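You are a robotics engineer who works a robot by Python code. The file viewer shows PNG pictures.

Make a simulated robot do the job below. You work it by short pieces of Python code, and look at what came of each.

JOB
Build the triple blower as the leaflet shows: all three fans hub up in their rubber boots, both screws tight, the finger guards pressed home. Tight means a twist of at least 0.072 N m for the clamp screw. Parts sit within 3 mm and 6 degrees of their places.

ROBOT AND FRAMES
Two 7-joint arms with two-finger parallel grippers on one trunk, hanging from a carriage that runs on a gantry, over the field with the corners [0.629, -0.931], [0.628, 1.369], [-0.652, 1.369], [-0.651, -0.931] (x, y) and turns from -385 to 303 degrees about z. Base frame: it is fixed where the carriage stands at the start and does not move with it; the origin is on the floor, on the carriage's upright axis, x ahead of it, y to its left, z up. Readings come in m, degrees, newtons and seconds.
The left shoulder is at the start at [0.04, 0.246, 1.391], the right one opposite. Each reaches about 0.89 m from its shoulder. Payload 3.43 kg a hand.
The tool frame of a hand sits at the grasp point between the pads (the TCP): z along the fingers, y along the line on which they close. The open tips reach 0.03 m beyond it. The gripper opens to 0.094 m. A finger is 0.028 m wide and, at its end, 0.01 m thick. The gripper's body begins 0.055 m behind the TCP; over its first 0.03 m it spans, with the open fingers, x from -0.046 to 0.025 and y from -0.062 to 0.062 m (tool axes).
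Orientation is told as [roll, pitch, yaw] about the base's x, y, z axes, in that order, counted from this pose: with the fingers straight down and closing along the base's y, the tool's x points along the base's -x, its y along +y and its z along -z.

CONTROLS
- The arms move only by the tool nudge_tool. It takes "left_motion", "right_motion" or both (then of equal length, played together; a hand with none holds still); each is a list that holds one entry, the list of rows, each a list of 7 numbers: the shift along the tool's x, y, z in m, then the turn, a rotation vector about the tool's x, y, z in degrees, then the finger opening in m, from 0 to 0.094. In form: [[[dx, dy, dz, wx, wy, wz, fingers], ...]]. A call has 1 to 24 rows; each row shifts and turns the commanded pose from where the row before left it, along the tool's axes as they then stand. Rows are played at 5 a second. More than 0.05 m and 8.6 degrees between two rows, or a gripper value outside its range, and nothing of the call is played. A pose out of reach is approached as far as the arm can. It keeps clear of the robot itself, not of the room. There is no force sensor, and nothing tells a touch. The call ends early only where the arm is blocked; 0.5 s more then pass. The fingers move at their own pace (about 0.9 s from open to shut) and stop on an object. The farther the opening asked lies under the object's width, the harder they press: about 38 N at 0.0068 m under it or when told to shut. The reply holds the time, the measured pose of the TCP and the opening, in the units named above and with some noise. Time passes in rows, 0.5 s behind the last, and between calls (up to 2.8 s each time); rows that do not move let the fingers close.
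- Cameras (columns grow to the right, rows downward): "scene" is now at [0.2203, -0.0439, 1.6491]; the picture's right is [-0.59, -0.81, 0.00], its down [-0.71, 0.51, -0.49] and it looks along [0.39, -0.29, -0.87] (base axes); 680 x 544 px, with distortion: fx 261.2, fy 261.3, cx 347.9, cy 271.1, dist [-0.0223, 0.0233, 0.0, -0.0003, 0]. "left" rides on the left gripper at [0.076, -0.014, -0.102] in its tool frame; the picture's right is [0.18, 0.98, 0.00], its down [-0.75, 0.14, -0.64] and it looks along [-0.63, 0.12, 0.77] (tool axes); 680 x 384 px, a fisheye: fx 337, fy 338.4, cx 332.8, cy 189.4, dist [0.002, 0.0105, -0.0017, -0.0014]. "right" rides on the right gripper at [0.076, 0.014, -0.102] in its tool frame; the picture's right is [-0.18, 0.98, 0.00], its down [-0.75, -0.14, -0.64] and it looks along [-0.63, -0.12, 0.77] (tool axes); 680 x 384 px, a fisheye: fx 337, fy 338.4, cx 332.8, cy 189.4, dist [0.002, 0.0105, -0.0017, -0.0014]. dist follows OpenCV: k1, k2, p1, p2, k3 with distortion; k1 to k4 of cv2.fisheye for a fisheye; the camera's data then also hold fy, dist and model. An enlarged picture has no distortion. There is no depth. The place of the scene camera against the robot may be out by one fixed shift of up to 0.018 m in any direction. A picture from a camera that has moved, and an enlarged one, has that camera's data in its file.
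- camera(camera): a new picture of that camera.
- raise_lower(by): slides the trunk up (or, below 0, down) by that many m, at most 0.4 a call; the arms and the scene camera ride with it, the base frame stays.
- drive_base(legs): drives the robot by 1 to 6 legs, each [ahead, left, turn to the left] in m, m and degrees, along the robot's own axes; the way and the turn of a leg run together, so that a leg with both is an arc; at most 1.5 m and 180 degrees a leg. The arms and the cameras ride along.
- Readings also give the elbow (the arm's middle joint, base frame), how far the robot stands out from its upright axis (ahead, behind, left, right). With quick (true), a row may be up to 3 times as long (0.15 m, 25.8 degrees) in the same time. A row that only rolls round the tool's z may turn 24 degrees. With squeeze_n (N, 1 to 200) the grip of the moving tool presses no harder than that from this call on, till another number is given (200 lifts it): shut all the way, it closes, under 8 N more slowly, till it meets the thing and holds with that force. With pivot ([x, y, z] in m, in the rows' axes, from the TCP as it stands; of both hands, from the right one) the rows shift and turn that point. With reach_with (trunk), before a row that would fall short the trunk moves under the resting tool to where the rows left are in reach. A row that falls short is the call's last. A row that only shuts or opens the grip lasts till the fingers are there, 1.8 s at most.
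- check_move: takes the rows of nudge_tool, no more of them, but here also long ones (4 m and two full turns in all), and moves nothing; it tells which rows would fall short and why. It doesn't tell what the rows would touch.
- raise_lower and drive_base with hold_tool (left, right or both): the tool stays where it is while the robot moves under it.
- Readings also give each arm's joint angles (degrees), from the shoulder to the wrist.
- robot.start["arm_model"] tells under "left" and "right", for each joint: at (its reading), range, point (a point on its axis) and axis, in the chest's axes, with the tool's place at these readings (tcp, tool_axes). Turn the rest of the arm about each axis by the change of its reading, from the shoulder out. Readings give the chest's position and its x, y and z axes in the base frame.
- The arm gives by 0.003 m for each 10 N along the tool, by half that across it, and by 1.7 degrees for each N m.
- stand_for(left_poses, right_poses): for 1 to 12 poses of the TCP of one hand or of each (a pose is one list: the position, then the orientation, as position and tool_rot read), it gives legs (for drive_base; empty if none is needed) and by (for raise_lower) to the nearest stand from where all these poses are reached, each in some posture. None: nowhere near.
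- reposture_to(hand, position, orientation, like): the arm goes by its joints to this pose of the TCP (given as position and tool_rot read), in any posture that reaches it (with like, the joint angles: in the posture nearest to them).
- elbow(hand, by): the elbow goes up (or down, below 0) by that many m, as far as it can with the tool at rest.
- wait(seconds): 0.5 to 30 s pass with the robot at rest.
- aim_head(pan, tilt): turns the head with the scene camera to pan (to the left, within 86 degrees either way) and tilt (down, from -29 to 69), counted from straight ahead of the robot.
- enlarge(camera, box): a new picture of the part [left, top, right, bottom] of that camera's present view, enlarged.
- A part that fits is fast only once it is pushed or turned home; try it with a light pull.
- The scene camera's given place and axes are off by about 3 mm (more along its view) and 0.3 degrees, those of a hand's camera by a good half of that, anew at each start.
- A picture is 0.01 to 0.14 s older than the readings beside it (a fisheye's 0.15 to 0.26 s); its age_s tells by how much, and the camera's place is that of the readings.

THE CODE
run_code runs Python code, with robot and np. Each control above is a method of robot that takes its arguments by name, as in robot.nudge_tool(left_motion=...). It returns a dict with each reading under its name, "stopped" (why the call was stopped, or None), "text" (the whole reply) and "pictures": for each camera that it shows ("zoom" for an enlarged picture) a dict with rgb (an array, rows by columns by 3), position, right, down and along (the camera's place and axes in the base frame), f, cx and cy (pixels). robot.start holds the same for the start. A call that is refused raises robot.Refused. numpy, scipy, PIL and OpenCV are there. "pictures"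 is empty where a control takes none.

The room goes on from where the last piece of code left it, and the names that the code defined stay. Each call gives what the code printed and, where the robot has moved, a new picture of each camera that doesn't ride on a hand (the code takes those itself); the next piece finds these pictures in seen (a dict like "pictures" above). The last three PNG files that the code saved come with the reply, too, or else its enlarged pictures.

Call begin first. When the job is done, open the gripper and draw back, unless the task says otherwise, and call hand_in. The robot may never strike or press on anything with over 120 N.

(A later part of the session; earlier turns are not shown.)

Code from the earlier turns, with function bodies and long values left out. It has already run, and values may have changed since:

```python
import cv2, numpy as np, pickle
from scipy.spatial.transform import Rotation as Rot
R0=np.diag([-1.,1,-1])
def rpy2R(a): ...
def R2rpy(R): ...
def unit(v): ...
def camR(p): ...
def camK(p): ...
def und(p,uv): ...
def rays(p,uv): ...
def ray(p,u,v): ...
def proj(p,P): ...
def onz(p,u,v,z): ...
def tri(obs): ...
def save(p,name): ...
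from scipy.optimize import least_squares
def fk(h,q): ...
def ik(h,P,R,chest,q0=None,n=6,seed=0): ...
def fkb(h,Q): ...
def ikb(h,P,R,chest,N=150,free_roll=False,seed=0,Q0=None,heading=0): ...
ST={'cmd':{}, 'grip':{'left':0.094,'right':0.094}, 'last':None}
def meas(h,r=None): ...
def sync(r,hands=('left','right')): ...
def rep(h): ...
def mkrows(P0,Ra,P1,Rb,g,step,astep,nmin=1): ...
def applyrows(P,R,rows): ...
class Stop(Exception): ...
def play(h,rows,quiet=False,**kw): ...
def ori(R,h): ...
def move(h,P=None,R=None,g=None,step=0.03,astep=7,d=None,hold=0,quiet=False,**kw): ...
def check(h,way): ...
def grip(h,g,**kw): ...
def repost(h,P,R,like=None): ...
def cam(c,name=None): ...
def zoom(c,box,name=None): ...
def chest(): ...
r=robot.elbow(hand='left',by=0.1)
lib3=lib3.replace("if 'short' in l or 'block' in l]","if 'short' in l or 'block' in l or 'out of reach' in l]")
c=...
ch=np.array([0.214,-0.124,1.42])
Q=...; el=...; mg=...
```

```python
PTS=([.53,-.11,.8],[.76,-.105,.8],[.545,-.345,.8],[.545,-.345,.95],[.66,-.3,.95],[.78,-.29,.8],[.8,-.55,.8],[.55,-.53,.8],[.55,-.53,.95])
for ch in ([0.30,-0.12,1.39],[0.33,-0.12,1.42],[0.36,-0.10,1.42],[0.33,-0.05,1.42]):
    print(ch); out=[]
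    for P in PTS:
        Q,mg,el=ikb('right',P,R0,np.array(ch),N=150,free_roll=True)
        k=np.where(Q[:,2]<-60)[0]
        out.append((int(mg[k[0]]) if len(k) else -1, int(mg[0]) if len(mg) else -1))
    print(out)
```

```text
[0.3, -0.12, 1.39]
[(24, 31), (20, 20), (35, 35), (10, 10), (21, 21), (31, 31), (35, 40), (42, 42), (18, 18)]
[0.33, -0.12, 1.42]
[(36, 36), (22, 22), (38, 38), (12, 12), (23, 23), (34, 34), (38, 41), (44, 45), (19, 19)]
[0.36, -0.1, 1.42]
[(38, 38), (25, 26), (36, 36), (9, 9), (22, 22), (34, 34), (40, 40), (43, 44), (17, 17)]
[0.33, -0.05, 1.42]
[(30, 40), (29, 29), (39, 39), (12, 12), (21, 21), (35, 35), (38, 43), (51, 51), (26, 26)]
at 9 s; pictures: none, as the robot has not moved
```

```python
r=robot.raise_lower(by=0.12); sync(r); rep('left'); rep('right')
Q,mg,el=ikb('left',[0.50,0.25,1.10],R0,chest()); k=np.where(Q[:,2]<-60)[0][0]; print(Q[k],mg[k])
repost('left',[0.50,0.25,1.10],0,like=Q[k])
Q,mg,el=ikb('right',[0.55,-0.45,1.08],R0,chest()); k=np.where(Q[:,2]<-60)[0][0]; print(Q[k],mg[k])
repost('right',[0.55,-0.45,1.08],0,like=Q[k])
print(ST['last']['text'])
```

```text
left t10.7 pos [ 0.6738 -0.1177  1.139 ] rpy [-0.3, -0.3, -0.6] w 0.0942 dev mm [0. 0. 0.] deg [0. 0. 0.] q [  17   -8  -30   96    4 -115   27] 
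right t10.7 pos [ 0.5537 -0.5372  1.2547] rpy [0.1, 0.0, -0.6] w 0.094 dev mm [0. 0. 0.] deg [0. 0. 0.] q [-19 119   4 128 -60  11 137] 
[  72.638    80.6661 -103.2092  127.1137  -66.5776  -20.0703  132.5846] 16.886262141670045
left t14.4 pos [0.4991 0.2497 1.0998] rpy [0.0, -0.2, 0.0] w 0.0942 dev mm [-0.9 -0.3 -0.2] deg [ 0.  -0.2  0. ] q [ 63  82 -93 127 -68 -21 132] 
[  82.285    65.5838 -115.189   119.8134  -62.7887  -18.2254  140.507 ] 21.211338724166836
right t18.5 pos [ 0.5503 -0.4506  1.0809] rpy [0.1, 0.2, -0.3] w 0.094 dev mm [ 0.3 -0.6  0.9] deg [ 0.1  0.2 -0.3] q [  79   66 -111  119  -64  -18  140] 
t: 18.5
left_position: [0.4996, 0.2493, 1.0995]
left_tool_rot: [0.1, -0.2, -0.1]
left_grip_width: 0.0942
left_joint angles: [67.9, 81.6, -98.4, 127.4, -66.9, -20.7, 132.1]
left_elbow: [0.3335, 0.4512, 1.4781]
right_position: [0.5503, -0.4506, 1.0809]
right_tool_rot: [0.1, 0.2, -0.3]
right_grip_width: 0.094
right_joint angles: [79.0, 65.5, -110.9, 119.2, -64.5, -18.5, 140.1]
right_elbow: [0.4093, -0.6671, 1.4694]
trunk travel left (down, up): [-0.664, 0.117]
robot x, y, heading: [0.2138, -0.1225, -0.7]
stands out: [0.421, 0.094, 0.648, 0.619]
chest position: [0.2146, -0.1239, 1.5121]
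chest axes: [[1.0, -0.0081, -0.0001], [0.0081, 1.0, -0.0001], [0.0001, 0.0001, 1.0]]
head pan, tilt: [-34.9, 68.7]
at 18 s; pictures: scene
```

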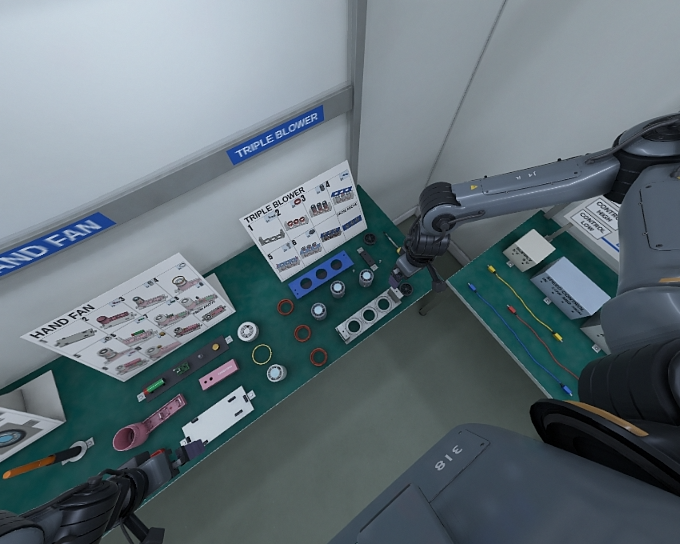

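```python
r=robot.drive_base(legs=[[0.115,0.055,0]]); sync(r)
r=robot.raise_lower(by=-0.07); sync(r); print(r['text'])
r=robot.aim_head(pan=-45,tilt=69); sync(r)
S1=cam('scene')
def sbox(p,P,w):
    u,v=proj(p,P); return [u-w/2,v-w*.4,u+w/2,v+w*.4]
Z1=zoom('scene',sbox(S1,[.66,-.33,.8],230),'a.png')
c=cam('right','b.png')
```

```text
t: 21.4
left_position: [0.6155, 0.3032, 1.0311]
left_tool_rot: [0.1, -0.3, 0.1]
left_grip_width: 0.0942
left_joint angles: [67.9, 81.5, -98.5, 127.3, -66.7, -20.7, 132.0]
left_elbow: [0.4481, 0.5068, 1.4094]
right_position: [0.6681, -0.3958, 1.0104]
right_tool_rot: [0.2, 0.1, -0.2]
right_grip_width: 0.094
right_joint angles: [78.9, 65.5, -110.8, 119.1, -64.4, -18.6, 140.1]
right_elbow: [0.5285, -0.6157, 1.4025]
trunk travel left (down, up): [-0.595, 0.186]
robot x, y, heading: [0.3271, -0.0703, -0.4]
stands out: [0.422, 0.094, 0.648, 0.619]
chest position: [0.3311, -0.0706, 1.4444]
chest axes: [[1.0, -0.0056, 0.0002], [0.0056, 1.0, 0.0], [-0.0002, 0.0, 1.0]]
head pan, tilt: [-34.9, 68.7]
at 23 s; pictures: scene, a.png, b.png
```

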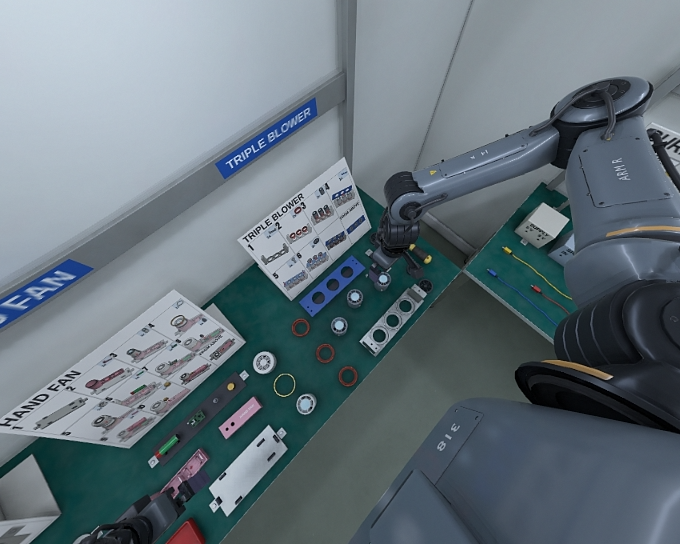

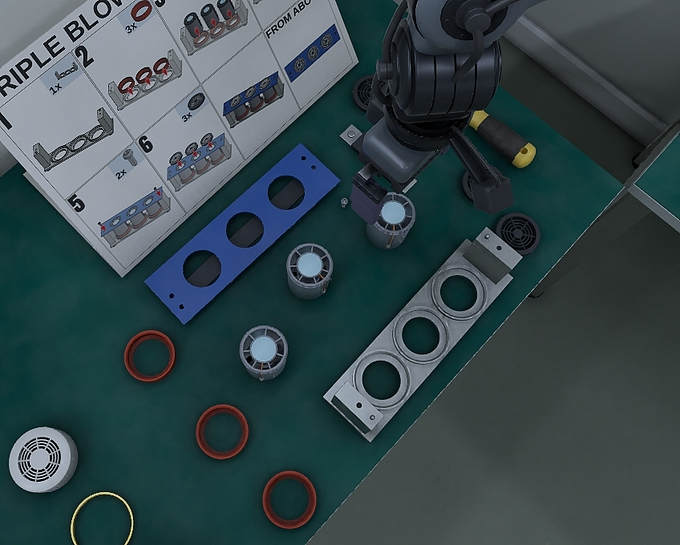

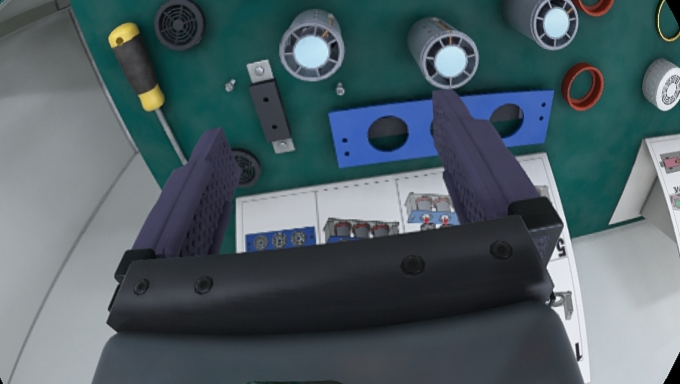

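```python
def hz(h,P,w=113,name=None,base=None):
    base=base or cam(h); u,v=proj(base,P); hh=w*384/680
    u=np.clip(u,w/2,680-w/2); v=np.clip(v,hh/2,384-hh/2)
    return zoom(h,[u-w/2,v-hh/2,u+w/2,v+hh/2],name)
z=hz('right',[.7254,-.4034,.785],name='a.png',base=c); print({k:v for k,v in z.items() if k!='rgb'},z['rgb'].shape)
z=hz('right',[.705,-.50,.785],w=130,name='b.png',base=c)
z=hz('right',[.6623,-.415,.846],w=140,name='c.png',base=c)
```

```text
{'position': array([ 0.5918, -0.3813,  1.1132]), 'right': array([0.1874, 0.9823, 0.0032]), 'down': array([ 0.7535, -0.1458,  0.6411]), 'along': array([ 0.6302, -0.1177, -0.7675]), 'f': 1900.2, 'cx': 329.2, 'cy': 949.0, 'age_s': 0.204, 'tool': (array([ 0.6677, -0.3958,  1.01  ]), array([[-1.    ,  0.0035, -0.0017],
       [ 0.0035,  1.    ,  0.0035],
       [ 0.0017,  0.0035, -1.    ]]))} (680, 680, 3)
at 23 s; pictures: a.png, b.png, c.png
```

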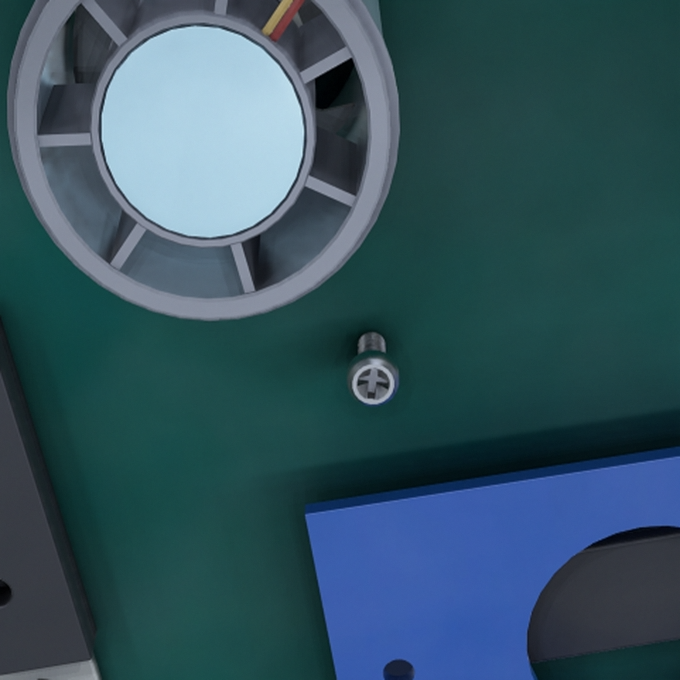

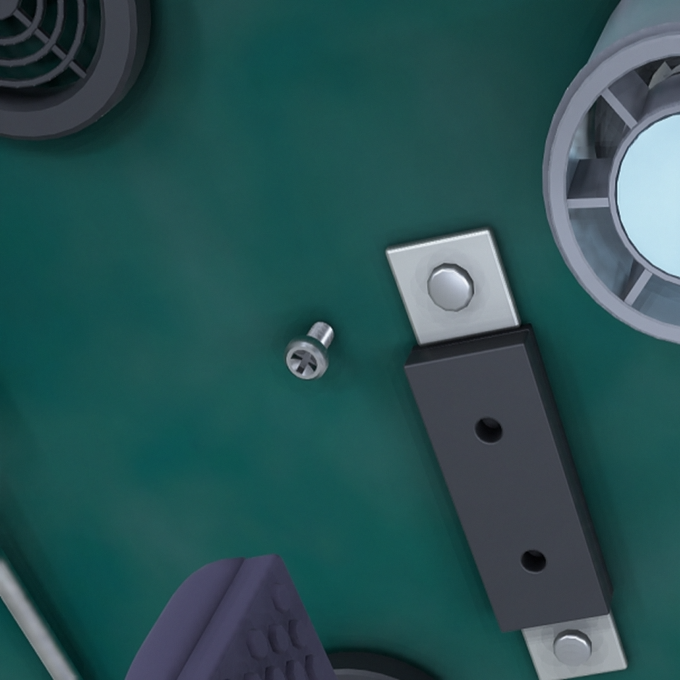

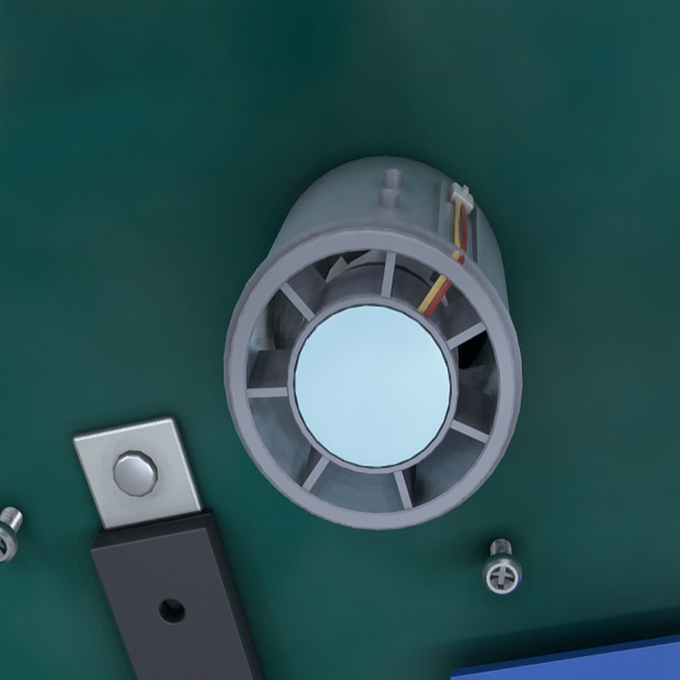

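```python
lib4=r'''
def hz(h,P,w=113,name=None,base=None):
    base=base or cam(h); u,v=proj(base,P); H,W=base['rgb'].shape[:2]
    u=np.clip(u,w/2,W-w/2); v=np.clip(v,w/2,H-w/2)
    return zoom(h,[u-w/2,v-w/2,u+w/2,v+w/2],name)
from scipy.ndimage import map_coordinates, gaussian_filter
def circ(C,r,n=90,nrm=(0,0,1),a0=0,a1=360):
    nrm=unit(nrm); e1=unit(np.cross([0,1,0],nrm)) if abs(nrm[1])<.9 else unit(np.cross([1,0,0],nrm)); e2=np.cross(nrm,e1)
    a=np.radians(np.linspace(a0,a1,n,endpoint=False)); return np.array(C)+r*(np.outer(np.cos(a),e1)+np.outer(np.sin(a),e2))
def hubpts(z,P):
    im=z['rgb'].astype(float); uv=proj(z,P)
    if not (40<uv[0]<640 and 40<uv[1]<640): return None
    g=gaussian_filter(im[...,1],1.0); m=((g>165)&(im[...,2]-im[...,0]>15)).astype(np.uint8)
    m=cv2.morphologyEx(m,cv2.MORPH_OPEN,np.ones((9,9),np.uint8))
    cs,_=cv2.findContours(m,cv2.RETR_EXTERNAL,cv2.CHAIN_APPROX_NONE)
    cs=[c for c in cs if len(c)>100 and np.linalg.norm(c.mean((0,1))-uv)<90]
    if not cs: return None
    c=max(cs,key=len); (x,y),(a,b),t=cv2.fitEllipse(c)
    if abs(cv2.contourArea(c)/(np.pi*a*b/4)-1)>0.01: return None
    pts=c[::max(1,len(c)//60),0].astype(float)
    if pts.min()<8 or pts.max()>671: return None
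    out=[]
    for p in pts:
        n=unit(p-[x,y]); s=np.linspace(-6,6,49); v=map_coordinates(g,[p[1]+s*n[1],p[0]+s*n[0]],order=1)
        th=v[0]-45; k=np.where(v<th)[0]
        if len(k) and k[0]>0: k=k[0]; out.append(p+n*(s[k-1]+(s[k]-s[k-1])*(v[k-1]-th)/(v[k-1]-v[k])))
    return np.array(out)
'''
open('/workdir/lib4.py','w').write(lib4); exec(lib4)
HUB=[np.array([0.660,-0.198,.846]),np.array([0.691,-0.301,.846]),np.array([0.665,-0.412,.846])]
CAL=[]
def calshot(h='right'):
    ST['last']=robot.wait(seconds=0.5); b=cam(h); n=0
    for i,P in enumerate(HUB):
        u,v=proj(b,P)
        if 20<u<660 and 20<v<300:
            z=hz(h,P,113,base=b); pts=hubpts(z,P)
            if pts is not None and len(pts)>40:
                zz={k:v for k,v in z.items() if k!='rgb'}; CAL.append((h,len({id(c[4]) for c in CAL}),i,zz,b,pts)); n+=1
    print('  hubs',n)
calshot()
for P,R in (([.62,-.30,.98],0),([.60,-.30,.93],0),([.66,-.30,.93],0),([.67,-.35,.95],45),([.68,-.36,.93],90),([.68,-.26,.93],90)):
    move('right',P,R); calshot()
save(CAL[-1][4],'a.png')
```

```text
hubs 3
right t24.3 pos [ 0.6174 -0.2994  0.9812] rpy [0.1, 0.1, -0.2] w 0.094 dev mm [-2.6  0.6  1.2] deg [ 0.1  0.1 -0.2] q [  73   51 -113  125  -65  -29  160] 
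  hubs 1
right t25.6 pos [ 0.5984 -0.2998  0.9309] rpy [0.1, 0.1, 0.0] w 0.094 dev mm [-1.6  0.2  0.9] deg [ 0.1  0.1 -0. ] q [  66   50 -115  120  -57  -34  153] 
  hubs 1
right t26.9 pos [ 0.6577 -0.3004  0.9298] rpy [0.1, 0.2, 0.0] w 0.094 dev mm [-2.3 -0.4 -0.2] deg [ 0.1  0.2 -0. ] q [  69   47 -113  111  -58  -26  149] 
  hubs 3
right t29.3 pos [ 0.6684 -0.3524  0.9485] rpy [-0.1, 0.2, 45.2] w 0.094 dev mm [-1.6 -2.4 -1.5] deg [-0.2  0.1  0.2] q [  77   53 -119  113  -56  -22   99] 
  hubs 2
right t31.7 pos [ 0.679  -0.3594  0.9283] rpy [0.0, 0.4, 90.2] w 0.094 dev mm [-1.   0.6 -1.7] deg [-0.4 -0.   0.2] q [  76   51 -122  108  -51  -20   51] 
  hubs 1
right t33.4 pos [ 0.6774 -0.2608  0.9302] rpy [0.0, 0.3, 90.1] w 0.094 dev mm [-2.6 -0.8  0.2] deg [-0.3 -0.   0.1] q [  74   37 -118  107  -57  -23   66] 
  hubs 2
at 34 s; pictures: scene, a.png
```

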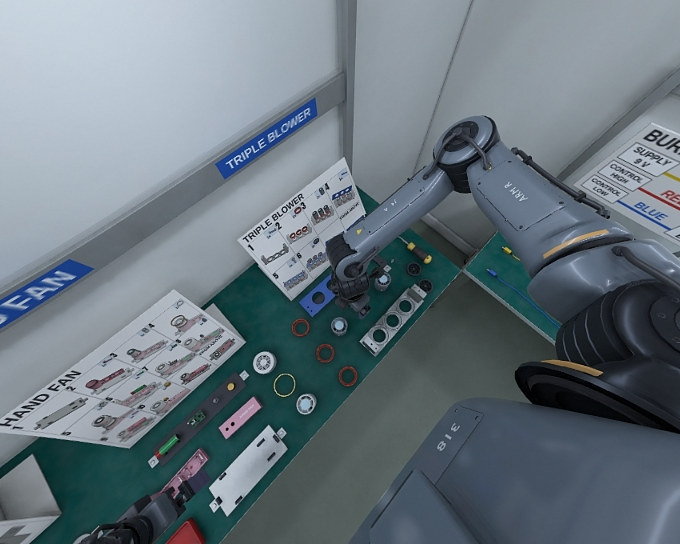

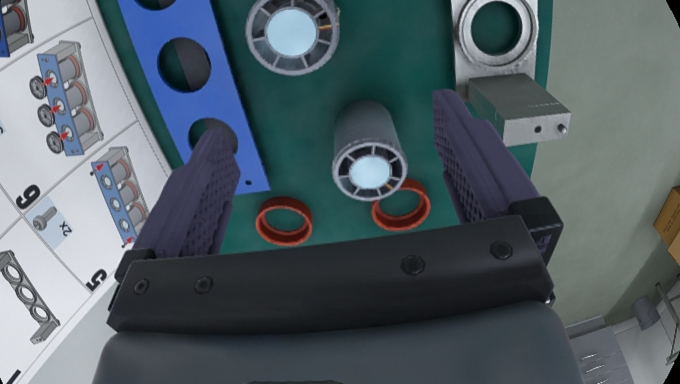

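```python
for P,R in (([.68,-.36,.95],135),([.69,-.33,.95],180),([.73,-.30,.95],180),([.68,-.25,.95],180),([.67,-.27,.94],225),([.68,-.33,.94],265),([.67,-.24,.93],265),([.67,-.31,.97],180),([.66,-.33,.96],90),([.65,-.25,.95],0),([.64,-.40,.93],0)):
    move('right',P,R,quiet=True); calshot()
rep('right')
def fitcal(CAL,h,verbose=True):
    D=[c for c in CAL if c[0]==h]
    def cor(z,x):
        P,R=z['tool']; q=dict(z); q['position']=z['position']+R@x[:3]/1000
        dR=R@Rot.from_rotvec(np.radians(x[3:6])).as_matrix()@R.T
        for k in ('right','down','along'): q[k]=dR@z[k]
        return q
    def f(x,split=False):
        out=[]
        for _,n,i,z,b,pts in D:
            q=cor(z,x); C=x[6+3*i:9+3*i]/1000; d=rays(q,pts); X=q['position']+d*((C[2]-q['position'][2])/d[:,2])[:,None]
            e=(np.linalg.norm((X-C)[:,:2],axis=1)*1000-x[15])
            if split:
                A=np.c_[(X-C)[:,:2]/np.linalg.norm((X-C)[:,:2],axis=1)[:,None],np.ones(len(e))]; s=np.linalg.lstsq(A,e,rcond=None)[0]; out.append((n,i,np.round(s,2),round(float(np.std(e-A@s)),3)))
            else: out.append(e/np.sqrt(len(e)))
        return out if split else np.concatenate(out)
    s=least_squares(f,np.r_[np.zeros(6),np.concatenate(HUB)*1000,12])
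    print(s.x)
    if verbose:
        for o in f(s.x,True): print(o)
    return s.x
xc=fitcal(CAL,'right')
```

```text
hubs 1
  hubs 2
  hubs 1
  hubs 3
  hubs 2
  hubs 2
  hubs 1
  hubs 3
  hubs 1
  hubs 3
  hubs 2
right t59.9 pos [ 0.6411 -0.4006  0.9295] rpy [-0.1, 0.0, 0.2] w 0.094 dev mm [ 1.1 -0.6 -0.5] deg [-0.1 -0.   0.2] q [ 52  65 -94 112 -58 -28 128] 
[  -0.6471    1.4541   69.3657    0.0896    0.1968    0.038   661.3413 -193.8916  778.2672  691.3489 -297.3556  777.8224  665.982  -410.2834
  778.09     13.4898]
(0, 0, array([0.38, 0.05, 0.  ]), 0.041)
(1, 1, array([ 0.63,  0.04, -0.01]), 0.034)
(1, 2, array([ 0.49, -0.54, -0.02]), 0.029)
(1, 1, array([-0.85,  0.95, -0.14]), 0.044)
(2, 1, array([-0.58, -0.56, -0.04]), 0.035)
(3, 0, array([-0.11,  0.44,  0.02]), 0.037)
(4, 1, array([0.4 , 0.16, 0.06]), 0.035)
(4, 2, array([ 0.31, -0.74,  0.04]), 0.032)
(4, 1, array([-0.3 ,  0.14, -0.03]), 0.037)
(5, 2, array([-0.14, -0.19,  0.03]), 0.027)
(5, 1, array([ 0.83,  0.36, -0.04]), 0.045)
(6, 0, array([0.7 , 0.5 , 0.01]), 0.042)
(7, 1, array([1.16, 0.5 , 0.09]), 0.035)
(7, 1, array([-1.06, -0.29, -0.1 ]), 0.049)
(8, 0, array([-0.58,  0.18, -0.03]), 0.035)
(9, 1, array([-0.67,  0.28,  0.03]), 0.029)
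(9, 1, array([ 1.13,  0.72, -0.08]), 0.037)
(10, 0, array([ 0.99, -0.47, -0.13]), 0.026)
(11, 1, array([ 0.59,  0.11, -0.06]), 0.03)
(11, 2, array([ 0.77,  0.4 , -0.12]), 0.042)
(11, 0, array([ 0.81, -1.64, -0.05]), 0.052)
(12, 1, array([ 0.81, -1.67, -0.04]), 0.065)
(12, 1, array([-0.48, -0.29,  0.08]), 0.028)
(13, 2, array([-0.34, -0.47, -0.04]), 0.036)
(13, 1, array([ 0.07, -0.94, -0.05]), 0.027)
(14, 0, array([-0.38,  0.51, -0.04]), 0.032)
(15, 1, array([-0.5 ,  0.73, -0.01]), 0.027)
(15, 2, array([-0.42,  0.36, -0.04]), 0.042)
(15, 1, array([ 0.14, -0.47, -0.02]), 0.031)
(16, 0, array([-1.52, -0.04, -0.07]), 0.032)
(17, 1, array([-1.18,  0.19, -0.05]), 0.029)
(17, 2, array([-1.09,  0.15, -0.09]), 0.037)
(17, 0, array([-0.33,  0.44, -0.1 ]), 0.045)
(18, 2, array([ 0.34,  1.01, -0.08]), 0.037)
at 60 s; pictures: scene, 148_zoom.png, 149_zoom.png, 150_zoom.png
```

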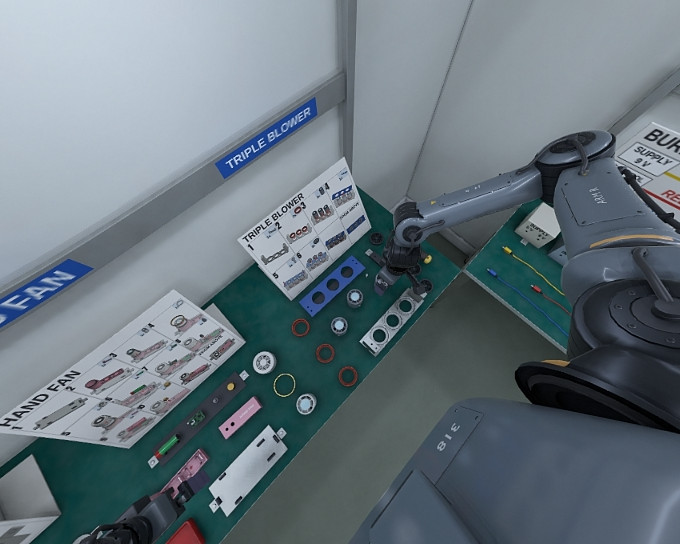

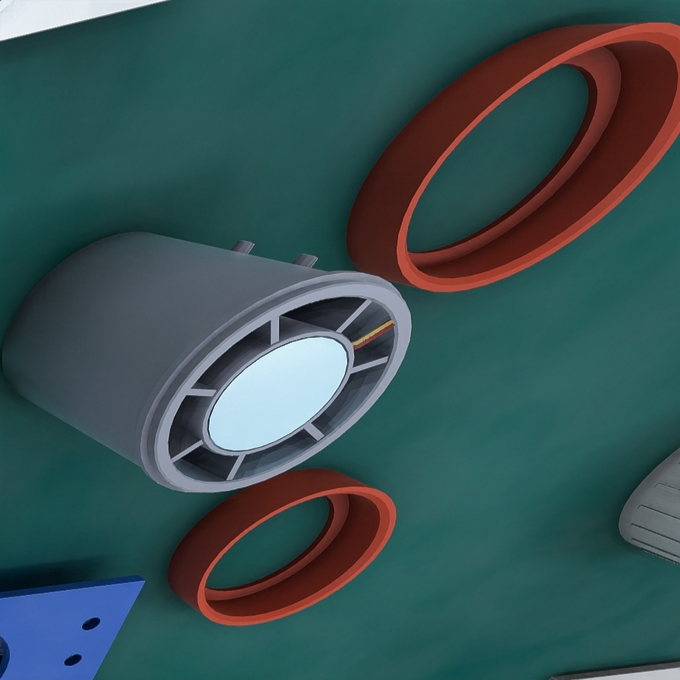

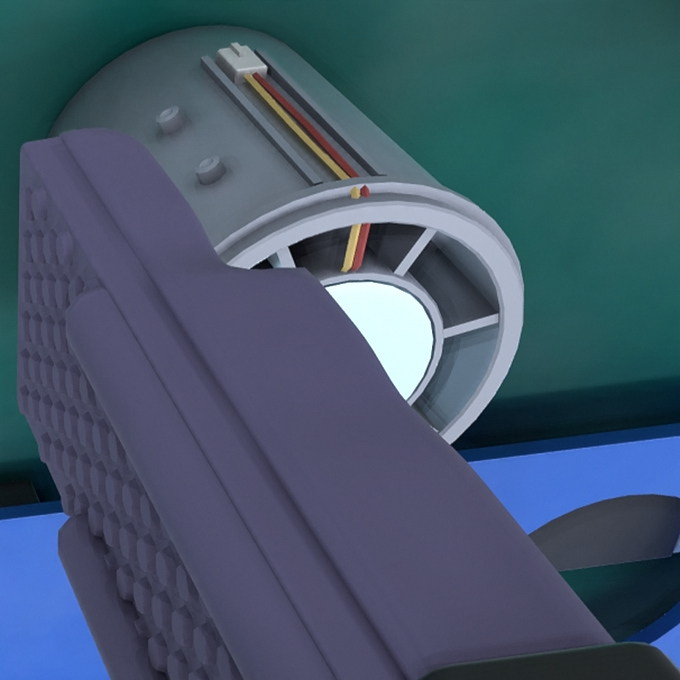

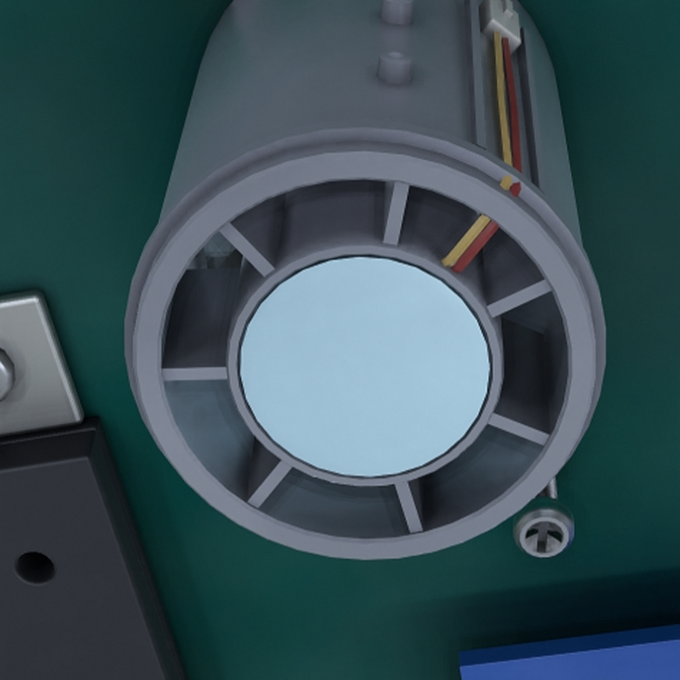

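```python
def hubpos(h,i,z0=0.8476,b=None):
    b=b or cam(h); z=hz(h,HUB[i],113,base=b); pts=hubpts(z,HUB[i])
    d=rays(z,pts); X=z['position']+d*((z0-z['position'][2])/d[:,2])[:,None]
    A=np.c_[2*X[:,:2],np.ones(len(X))]; s=np.linalg.lstsq(A,(X[:,:2]**2).sum(1),rcond=None)[0]
    return s[:2]*1000, np.sqrt(s[2]+s[0]**2+s[1]**2)*1000
HUB=[np.array([0.6613,-0.1939,.8476]),np.array([0.6913,-0.2974,.8476]),np.array([0.666,-0.4103,.8476])]
P0=np.array([.64,-.41,.93])
for d in ([.02,0,0],[-.02,0,0],[0,.02,0],[0,-.02,0],[0,0,.03],[0,0,-.02],[.02,0,0],[0,0,.03]):
    move('right',P0+d,quiet=True); move('right',P0,quiet=True)
    a=hubpos('right',2); m1=meas('right')[0]
    ST['last']=robot.wait(seconds=1.0)
    b=hubpos('right',2)
    print(d,(m1-P0)*1000,(meas('right')[0]-P0)*1000,ST['last']['right_tool_rot'],np.round(a[0],2),np.round(b[0],2),round(b[1],2),np.round(ST['last']['right_joint angles']), chest())
save(cam('right'),'a.png')
```

```text
[0.02, 0, 0] [-0.5 -1.9  3.9] [-1.6 -1.3  3.1] [-0.1, 0.0, 0.2] [ 665.6  -412.18] [ 665.28 -412.4 ] 13.47 [ 52.  67. -94. 112. -58. -27. 127.] [ 0.3296 -0.0701  1.445 ]
[-0.02, 0, 0] [-2.3 -1.9  0.7] [-1.9 -1.7  0.9] [-0.1, 0.0, 0.2] [ 665.8  -411.94] [ 666.03 -411.52] 13.51 [ 52.  66. -93. 112. -58. -27. 127.] [ 0.3296 -0.0701  1.445 ]
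[0, 0.02, 0] [-0.3 -2.2  2.3] [-0.2 -2.1  2.3] [-0.1, 0.0, 0.2] [ 665.18 -412.31] [ 664.44 -411.95] 13.46 [ 53.  66. -95. 112. -58. -27. 127.] [ 0.3296 -0.0701  1.4445]
[0, -0.02, 0] [ 0.2 -1.4  1.6] [ 0.2 -1.   1.4] [-0.1, 0.0, 0.2] [ 664.51 -410.55] [ 666.3  -412.27] 13.42 [ 53.  66. -94. 111. -58. -27. 127.] [ 0.3296 -0.0701  1.4445]
[0, 0, 0.03] [-0.7 -1.8  1.4] [-0.2 -1.3  1.8] [-0.1, 0.0, 0.2] [ 661.93 -413.39] [ 663.69 -412.73] 13.42 [ 52.  67. -93. 112. -58. -27. 127.] [ 0.3296 -0.0701  1.4445]
[0, 0, -0.02] [-0.2 -0.1  0.4] [0.2 0.  0.2] [-0.1, 0.0, 0.2] [ 667.26 -413.47] [ 667.15 -412.86] 13.42 [ 53.  66. -95. 111. -57. -27. 127.] [ 0.3291 -0.0707  1.4413]
[0.02, 0, 0] [-0.4 -0.8  0.5] [-0.6 -0.7  0.4] [-0.1, 0.0, 0.2] [ 665.83 -410.71] [ 665.68 -411.52] 13.51 [ 52.  66. -94. 111. -57. -27. 127.] [ 0.3291 -0.0707  1.4413]
[0, 0, 0.03] [-1.6 -3.8 -0.2] [-1.2 -3.5  0.2] [-0.1, 0.0, 0.2] [ 667.23 -412.64] [ 666.97 -411.82] 13.61 [ 52.  67. -93. 111. -58. -27. 126.] [ 0.3291 -0.0707  1.4413]
at 78 s; pictures: scene, a.png
```

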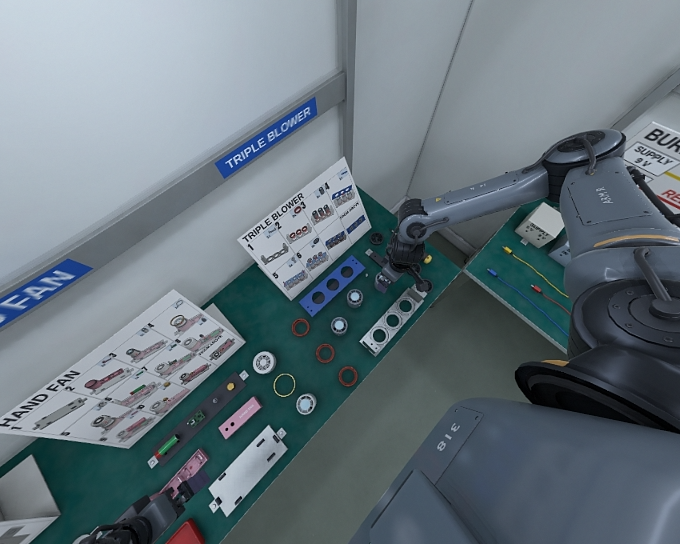

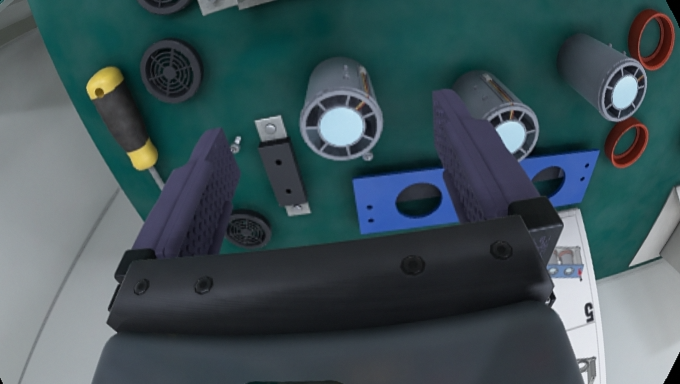

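```python
b=cam('right'); P,R=b['tool']; print((b['position']-P)@R, camR(b).T@R)
for d in ([.02,0,0],[-.02,0,0],[0,.02,0],[0,-.02,0],[0,0,.03],[0,0,-.02],[.02,0,0],[0,0,.03]):
    move('right',P0+d,quiet=True); move('right',P0,quiet=True)
    b=cam('right'); z=hz('right',HUB[2],113,base=b); pts=hubpts(z,HUB[2]); off=(z['position']-meas('right')[0])
    o=P0+np.array([-.076,.014,.102]); dd=rays(z,pts); X=o+dd*((.8476-o[2])/dd[:,2])[:,None]
    A=np.c_[2*X[:,:2],np.ones(len(X))]; s=np.linalg.lstsq(A,(X[:,:2]**2).sum(1),rcond=None)[0]
    print(d,np.round(s[:2]*1000,2),round(np.sqrt(s[2]+s[0]**2+s[1]**2)*1000,3),off,(meas('right')[0]-P0)*1000,z['along'])
save(b,'a.png')
```

```text
[ 0.076   0.0154 -0.1032] [[-0.1833  0.9831 -0.0004]
 [-0.7538 -0.1408 -0.6418]
 [-0.631  -0.1174  0.7668]]
[0.02, 0, 0] [ 666.16 -411.54] 13.551 [-0.0769  0.0138  0.1009] [-1.6 -1.4  0.5] [ 0.632  -0.1171 -0.7661]
[-0.02, 0, 0] [ 668.45 -411.78] 13.461 [-0.0764  0.0138  0.1034] [-1.8 -1.  -0.3] [ 0.6308 -0.1174 -0.767 ]
[0, 0.02, 0] [ 669.4  -412.54] 13.504 [-0.0756  0.0146  0.1019] [-4.3 -0.4  0.1] [ 0.6322 -0.1174 -0.7659]
[0, -0.02, 0] [ 668.97 -411.96] 13.542 [-0.076   0.0156  0.1018] [-3.1 -0.4  0.2] [ 0.6327 -0.118  -0.7654]
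[0, 0, 0.03] [ 667.54 -413.47] 13.289 [-0.0762  0.0147  0.1014] [-2.3 -0.6  0.2] [ 0.6309 -0.1173 -0.7669]
[0, 0, -0.02] [ 668.61 -411.53] 13.41 [-0.0766  0.0152  0.1012] [-3.3 -0.9  1.8] [ 0.6322 -0.1174 -0.7659]
[0.02, 0, 0] [ 666.  -413.7] 13.351 [-0.0759  0.0158  0.1014] [-0.9  0.4  2.4] [ 0.6321 -0.1179 -0.7659]
[0, 0, 0.03] [ 665.56 -412.12] 13.167 [-0.076   0.0142  0.1012] [-1.  -1.   2.9] [ 0.6309 -0.1185 -0.7668]
at 88 s; pictures: scene, a.png
```

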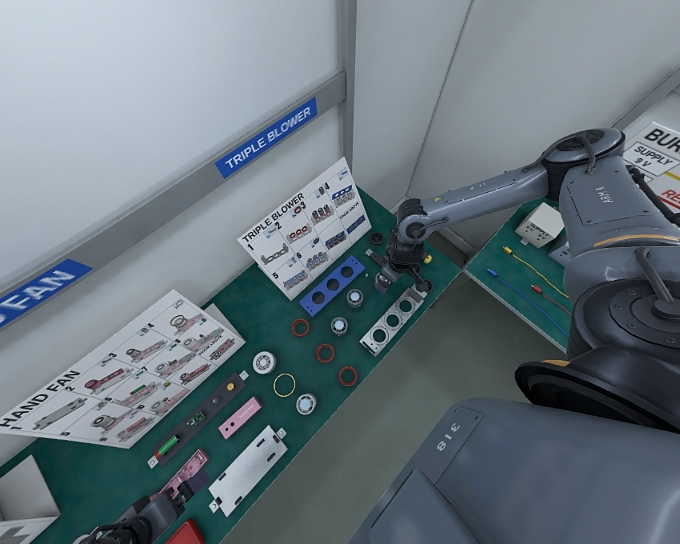

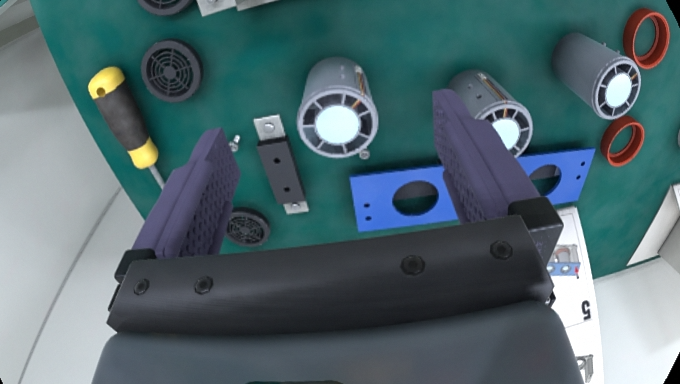

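```python
def hubcam(i=2,h='right'):
    # hub centre in nominal tool frame, with known radius
    b=cam(h); z=hz(h,HUB[i],113,base=b); pts=hubpts(z,HUB[i]); dd=rays(z,pts); X=dd/-dd[:,2:]
    A=np.c_[2*X[:,:2],np.ones(len(X))]; s=np.linalg.lstsq(A,(X[:,:2]**2).sum(1),rcond=None)[0]; rr=np.sqrt(s[2]+s[0]**2+s[1]**2)
    k=13.5/rr; return np.array([s[0]*k,s[1]*k,-k]), z['position']*1000, b['position']*1000
move('right',P0+[0,0,.03],quiet=True); move('right',P0,quiet=True)
for k in range(10):
    a,zp,bp=hubcam()
    print(ST['last']['t'],np.round((meas('right')[0]-P0)*1000,1),'rel',np.round(a,2),'campos',np.round(zp,1),np.round(bp-zp,1),'hub',np.round(a+zp,1),chest(),ST['last']['right_joint angles'])
    ST['last']=robot.wait(seconds=0.5 if k<6 else 2)
save(b,'a.png')
```

```text
89.4 [-0.3 -2.2 -2.2] rel [ 103.09  -15.91 -185.63] campos [ 561.9 -397.8 1030. ] [0. 0. 0.] hub [ 665.  -413.7  844.4] [ 0.329  -0.0703  1.4408] [51.4, 66.4, -93.1, 111.1, -57.4, -27.1, 126.6]
89.9 [-0.1 -1.7 -2. ] rel [ 103.63  -15.75 -182.96] campos [ 562.  -397.4 1030.2] [0. 0. 0.] hub [ 665.6 -413.2  847.2] [ 0.3289 -0.0702  1.4407] [51.5, 66.4, -93.1, 111.2, -57.4, -27.1, 126.6]
90.4 [ 0.  -1.7 -1.9] rel [ 103.41  -15.66 -183.17] campos [ 562.1 -397.3 1030.2] [0. 0. 0.] hub [ 665.5 -413.   847. ] [ 0.3289 -0.0702  1.4407] [51.5, 66.4, -93.1, 111.2, -57.4, -27.1, 126.6]
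90.9 [ 0.  -1.7 -1.9] rel [ 103.47  -15.66 -183.24] campos [ 562.1 -397.4 1030.2] [0. 0. 0.] hub [ 665.6 -413.1  847. ] [ 0.3289 -0.0702  1.4407] [51.5, 66.4, -93.1, 111.2, -57.4, -27.1, 126.6]
91.4 [-0.1 -1.7 -1.9] rel [ 103.48  -15.68 -183.2 ] campos [ 562.  -397.3 1030.2] [0. 0. 0.] hub [ 665.5 -413.   847. ] [ 0.3289 -0.0702  1.4407] [51.5, 66.4, -93.1, 111.2, -57.4, -27.1, 126.6]
91.9 [ 0.  -1.7 -1.9] rel [ 103.49  -15.7  -183.26] campos [ 562.  -397.3 1030.2] [0. 0. 0.] hub [ 665.5 -413.   846.9] [ 0.3289 -0.0702  1.4407] [51.5, 66.4, -93.1, 111.2, -57.4, -27.1, 126.6]
92.4 [ 0.  -1.7 -1.9] rel [ 103.52  -15.69 -183.28] campos [ 562.  -397.3 1030.2] [0. 0. 0.] hub [ 665.5 -413.   846.9] [ 0.3289 -0.0702  1.4407] [51.5, 66.4, -93.1, 111.2, -57.4, -27.1, 126.6]
94.4 [ 0.  -1.7 -1.9] rel [ 103.52  -15.69 -183.3 ] campos [ 562.  -397.3 1030.2] [0. 0. 0.] hub [ 665.5 -413.   846.9] [ 0.3289 -0.0702  1.4407] [51.5, 66.4, -93.1, 111.2, -57.4, -27.1, 126.6]
96.4 [ 0.  -1.7 -1.9] rel [ 103.43  -15.68 -183.13] campos [ 562.  -397.3 1030.2] [0. 0. 0.] hub [ 665.4 -413.   847.1] [ 0.3289 -0.0702  1.4407] [51.5, 66.4, -93.1, 111.2, -57.4, -27.1, 126.6]
98.4 [ 0.  -1.7 -1.9] rel [ 103.51  -15.69 -183.27] campos [ 562.  -397.3 1030.2] [0. 0. 0.] hub [ 665.5 -413.   846.9] [ 0.3289 -0.0702  1.4407] [51.5, 66.4, -93.1, 111.2, -57.4, -27.1, 126.6]
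at 100 s; pictures: scene, a.png
```

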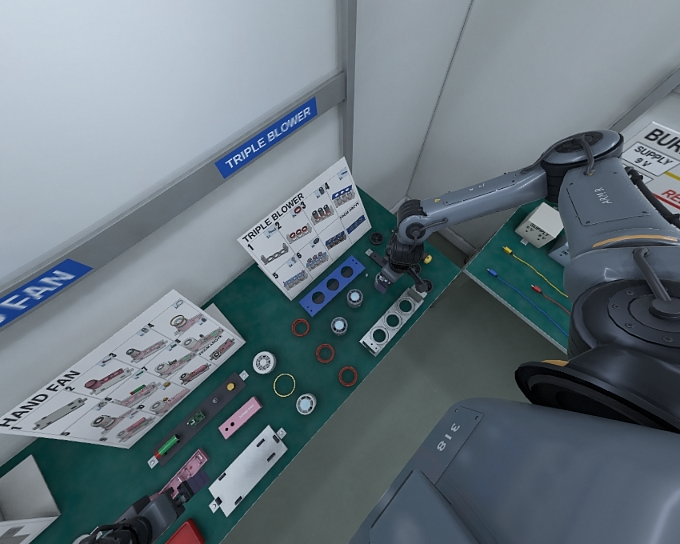

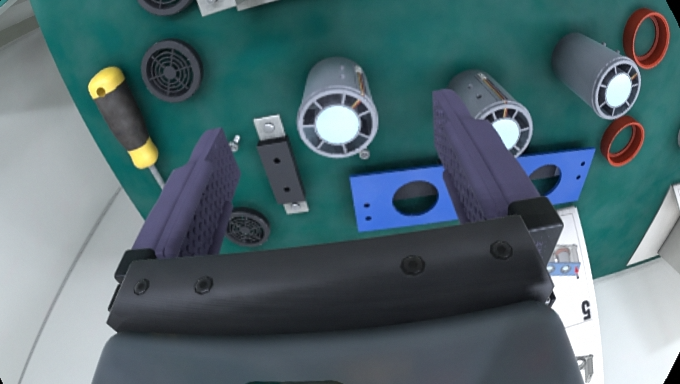

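```python
def nomcam(h):
    s=1 if h=='right' else -1
    al=unit([-0.6308,-0.1176*s,0.7670]); rt=unit([-0.1833*s,0.9831,0]); rt=unit(rt-al*(rt@al)); dn=np.cross(al,rt)
    return np.array([0.076,0.014*s,-0.102]), np.stack([rt,dn,al],1)
def hubtool(i=2,h='right'):
    b=cam(h); z=hz(h,HUB[i],113,base=b); pts=hubpts(z,HUB[i]); o,Rc=nomcam(h); dd=und(z,pts)@Rc.T; X=dd/dd[:,2:]
    A=np.c_[2*X[:,:2],np.ones(len(X))]; s=np.linalg.lstsq(A,(X[:,:2]**2).sum(1),rcond=None)[0]; rr=np.sqrt(s[2]+s[0]**2+s[1]**2)
    k=13.5/rr; return np.array([s[0]*k,s[1]*k,k])+o*1000, z['position']*1000
for d in ([.02,0,0],[-.02,0,0],[0,.02,0],[0,-.02,0],[0,0,.03],[0,0,-.02],[.02,0,0],[0,0,.03],[0,0,.03],[0,0,.03]):
    move('right',P0+d,quiet=True); move('right',P0,quiet=True); ST['last']=robot.wait(seconds=1.0)
    a,zp=hubtool()
    print(d,np.round(a,2),'read',np.round((meas('right')[0]-P0)*1000,1),'cam',np.round(zp-P0*1000-[-76,14,102],1),ST['last']['right_tool_rot'],chest()[2])
save(b,'a.png')
```

```text
[0.02, 0, 0] [-27.48  -4.24  83.2 ] read [-1.5  2.3  0.9] cam [-1.2  1.5  0.2] [-0.1, 0.0, 0.2] 1.4442
[-0.02, 0, 0] [-27.1   -3.1   82.77] read [-0.6  1.  -0.9] cam [-1.8  1.   1. ] [-0.1, 0.0, 0.2] 1.4442
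[0, 0.02, 0] [-26.16  -1.49  84.2 ] read [-1.  -0.5  1.1] cam [0.2 0.7 1.3] [-0.1, 0.0, 0.2] 1.4442
[0, -0.02, 0] [-25.3   -1.32  81.9 ] read [ 0.6 -1.6 -1.2] cam [ 0.3 -0.4  0.5] [-0.1, 0.0, 0.2] 1.4428
[0, 0, 0.03] [-26.71  -2.59  83.91] read [-1.  -0.9  0.9] cam [-1.5  0.5  1.2] [-0.1, 0.0, 0.2] 1.4428
[0, 0, -0.02] [-27.76  -1.93  82.62] read [-1.5 -1.3 -0.6] cam [-2.8 -0.3 -0.1] [-0.1, 0.0, 0.2] 1.4428
[0.02, 0, 0] [-26.12  -1.63  83.95] read [ 0.5 -0.9  0.4] cam [-0.6 -1.5  2.2] [-0.1, 0.0, 0.2] 1.4419
[0, 0, 0.03] [-27.76  -2.28  85.29] read [-0.9 -1.2  0.1] cam [-2.8 -0.4  3.2] [-0.1, 0.0, 0.2] 1.4419
[0, 0, 0.03] [-26.99  -3.63  86.01] read [-1.1  0.7  3.1] cam [-1.4  1.8  3.1] [-0.1, 0.0, 0.2] 1.4415
[0, 0, 0.03] [-25.4   -2.79  81.55] read [ 0.  -0.2 -1.3] cam [-0.4  0.4 -0.6] [-0.1, 0.0, 0.2] 1.4415
at 123 s; pictures: scene, a.png
```

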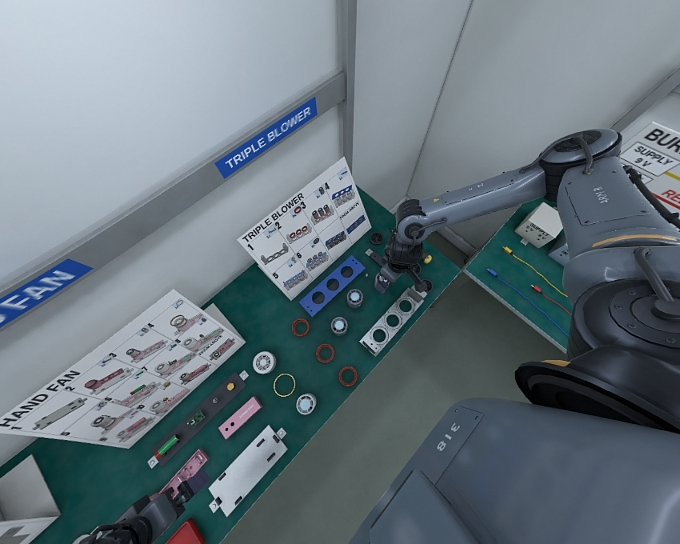

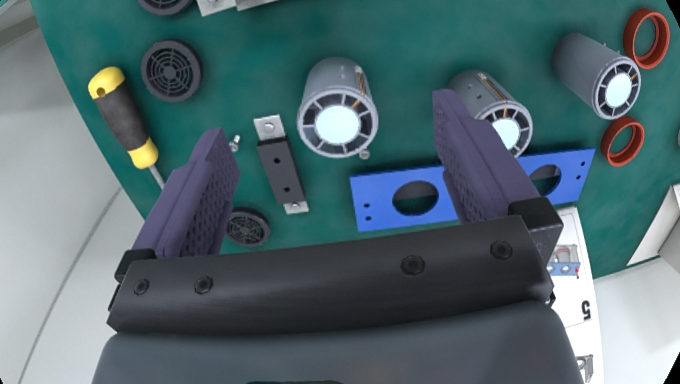

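```python
a0,_=hubtool(); m0=meas('right')[0]
for d in ([.001,0,0],[.001,0,0],[-.001,0,0],[-.001,0,0],[0,.0005,0],[0,.0005,0],[0,-.001,0],[0,0,-.002],[0,0,-.002],[0,0,-.002],[0,0,-.005],[0,0,-.005],[0,0,-.01],[0,0,.01],[0,0,.005],[0,0,0],[0,0,0]):
    move('right',d=d,quiet=True); ST['last']=robot.wait(seconds=0.6)
    a,zp=hubtool(); m=meas('right')[0]
    print(np.array(d)*1000,'true err',np.round(-R0@(a-a0)-np.array(d)*1000,2),'read err',np.round((m-m0-d)*1000,1),chest()[2]); a0=a; m0=m
save(b,'a.png')
```

```text
[1. 0. 0.] true err [-1.06  0.02  0.12] read err [-1.  0.  0.] 1.4415
[1. 0. 0.] true err [-0.94  0.08  0.36] read err [-0.4  0.3  0.9] 1.4415
[-1.  0.  0.] true err [0.51 0.24 0.47] read err [ 0.6 -0.7 -0.1] 1.4415
[-1.  0.  0.] true err [-0.39 -0.17  0.82] read err [0.5 1.3 0. ] 1.4415
[0.  0.5 0. ] true err [ 0.11 -0.33 -0.13] read err [ 0.  -0.5  0. ] 1.4415
[0.  0.5 0. ] true err [-0.07 -0.54  0.1 ] read err [ 0.  -0.5  0. ] 1.4415
[ 0. -1.  0.] true err [-0.75  0.25 -0.02] read err [-2.  -0.6  1.2] 1.4415
[ 0.  0. -2.] true err [-0.03  0.07  0.06] read err [ 0.9 -0.2 -0.3] 1.4415
[ 0.  0. -2.] true err [ 0.24 -0.1   0.28] read err [-0.7 -0.3  0.4] 1.4415
[ 0.  0. -2.] true err [ 0.64  0.78 -1.12] read err [ 1.8  3.1 -0.8] 1.4415
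[ 0.  0. -5.] true err [-0.55 -0.78  0.44] read err [-0.9 -1.5  0.9] 1.4415
[ 0.  0. -5.] true err [0.26 0.23 0.51] read err [-0.8 -1.3 -0.7] 1.4415
[  0.   0. -10.] true err [-0.54  0.4  -0.46] read err [-0.6 -0.2 -0.2] 1.4415
[ 0.  0. 10.] true err [-1.3  -0.9   0.55] read err [ 0.2 -0.2  0.7] 1.4415
[0. 0. 5.] true err [ 0.16 -0.22 -1.19] read err [-1.3  0.3 -1.4] 1.4415
[0 0 0] true err [-0.02  0.18 -0.03] read err [0.  0.1 0. ] 1.4415
[0 0 0] true err [-0.05 -0.04  0.08] read err [ 0.  -0.1  0. ] 1.4415
at 142 s; pictures: scene, a.png
```

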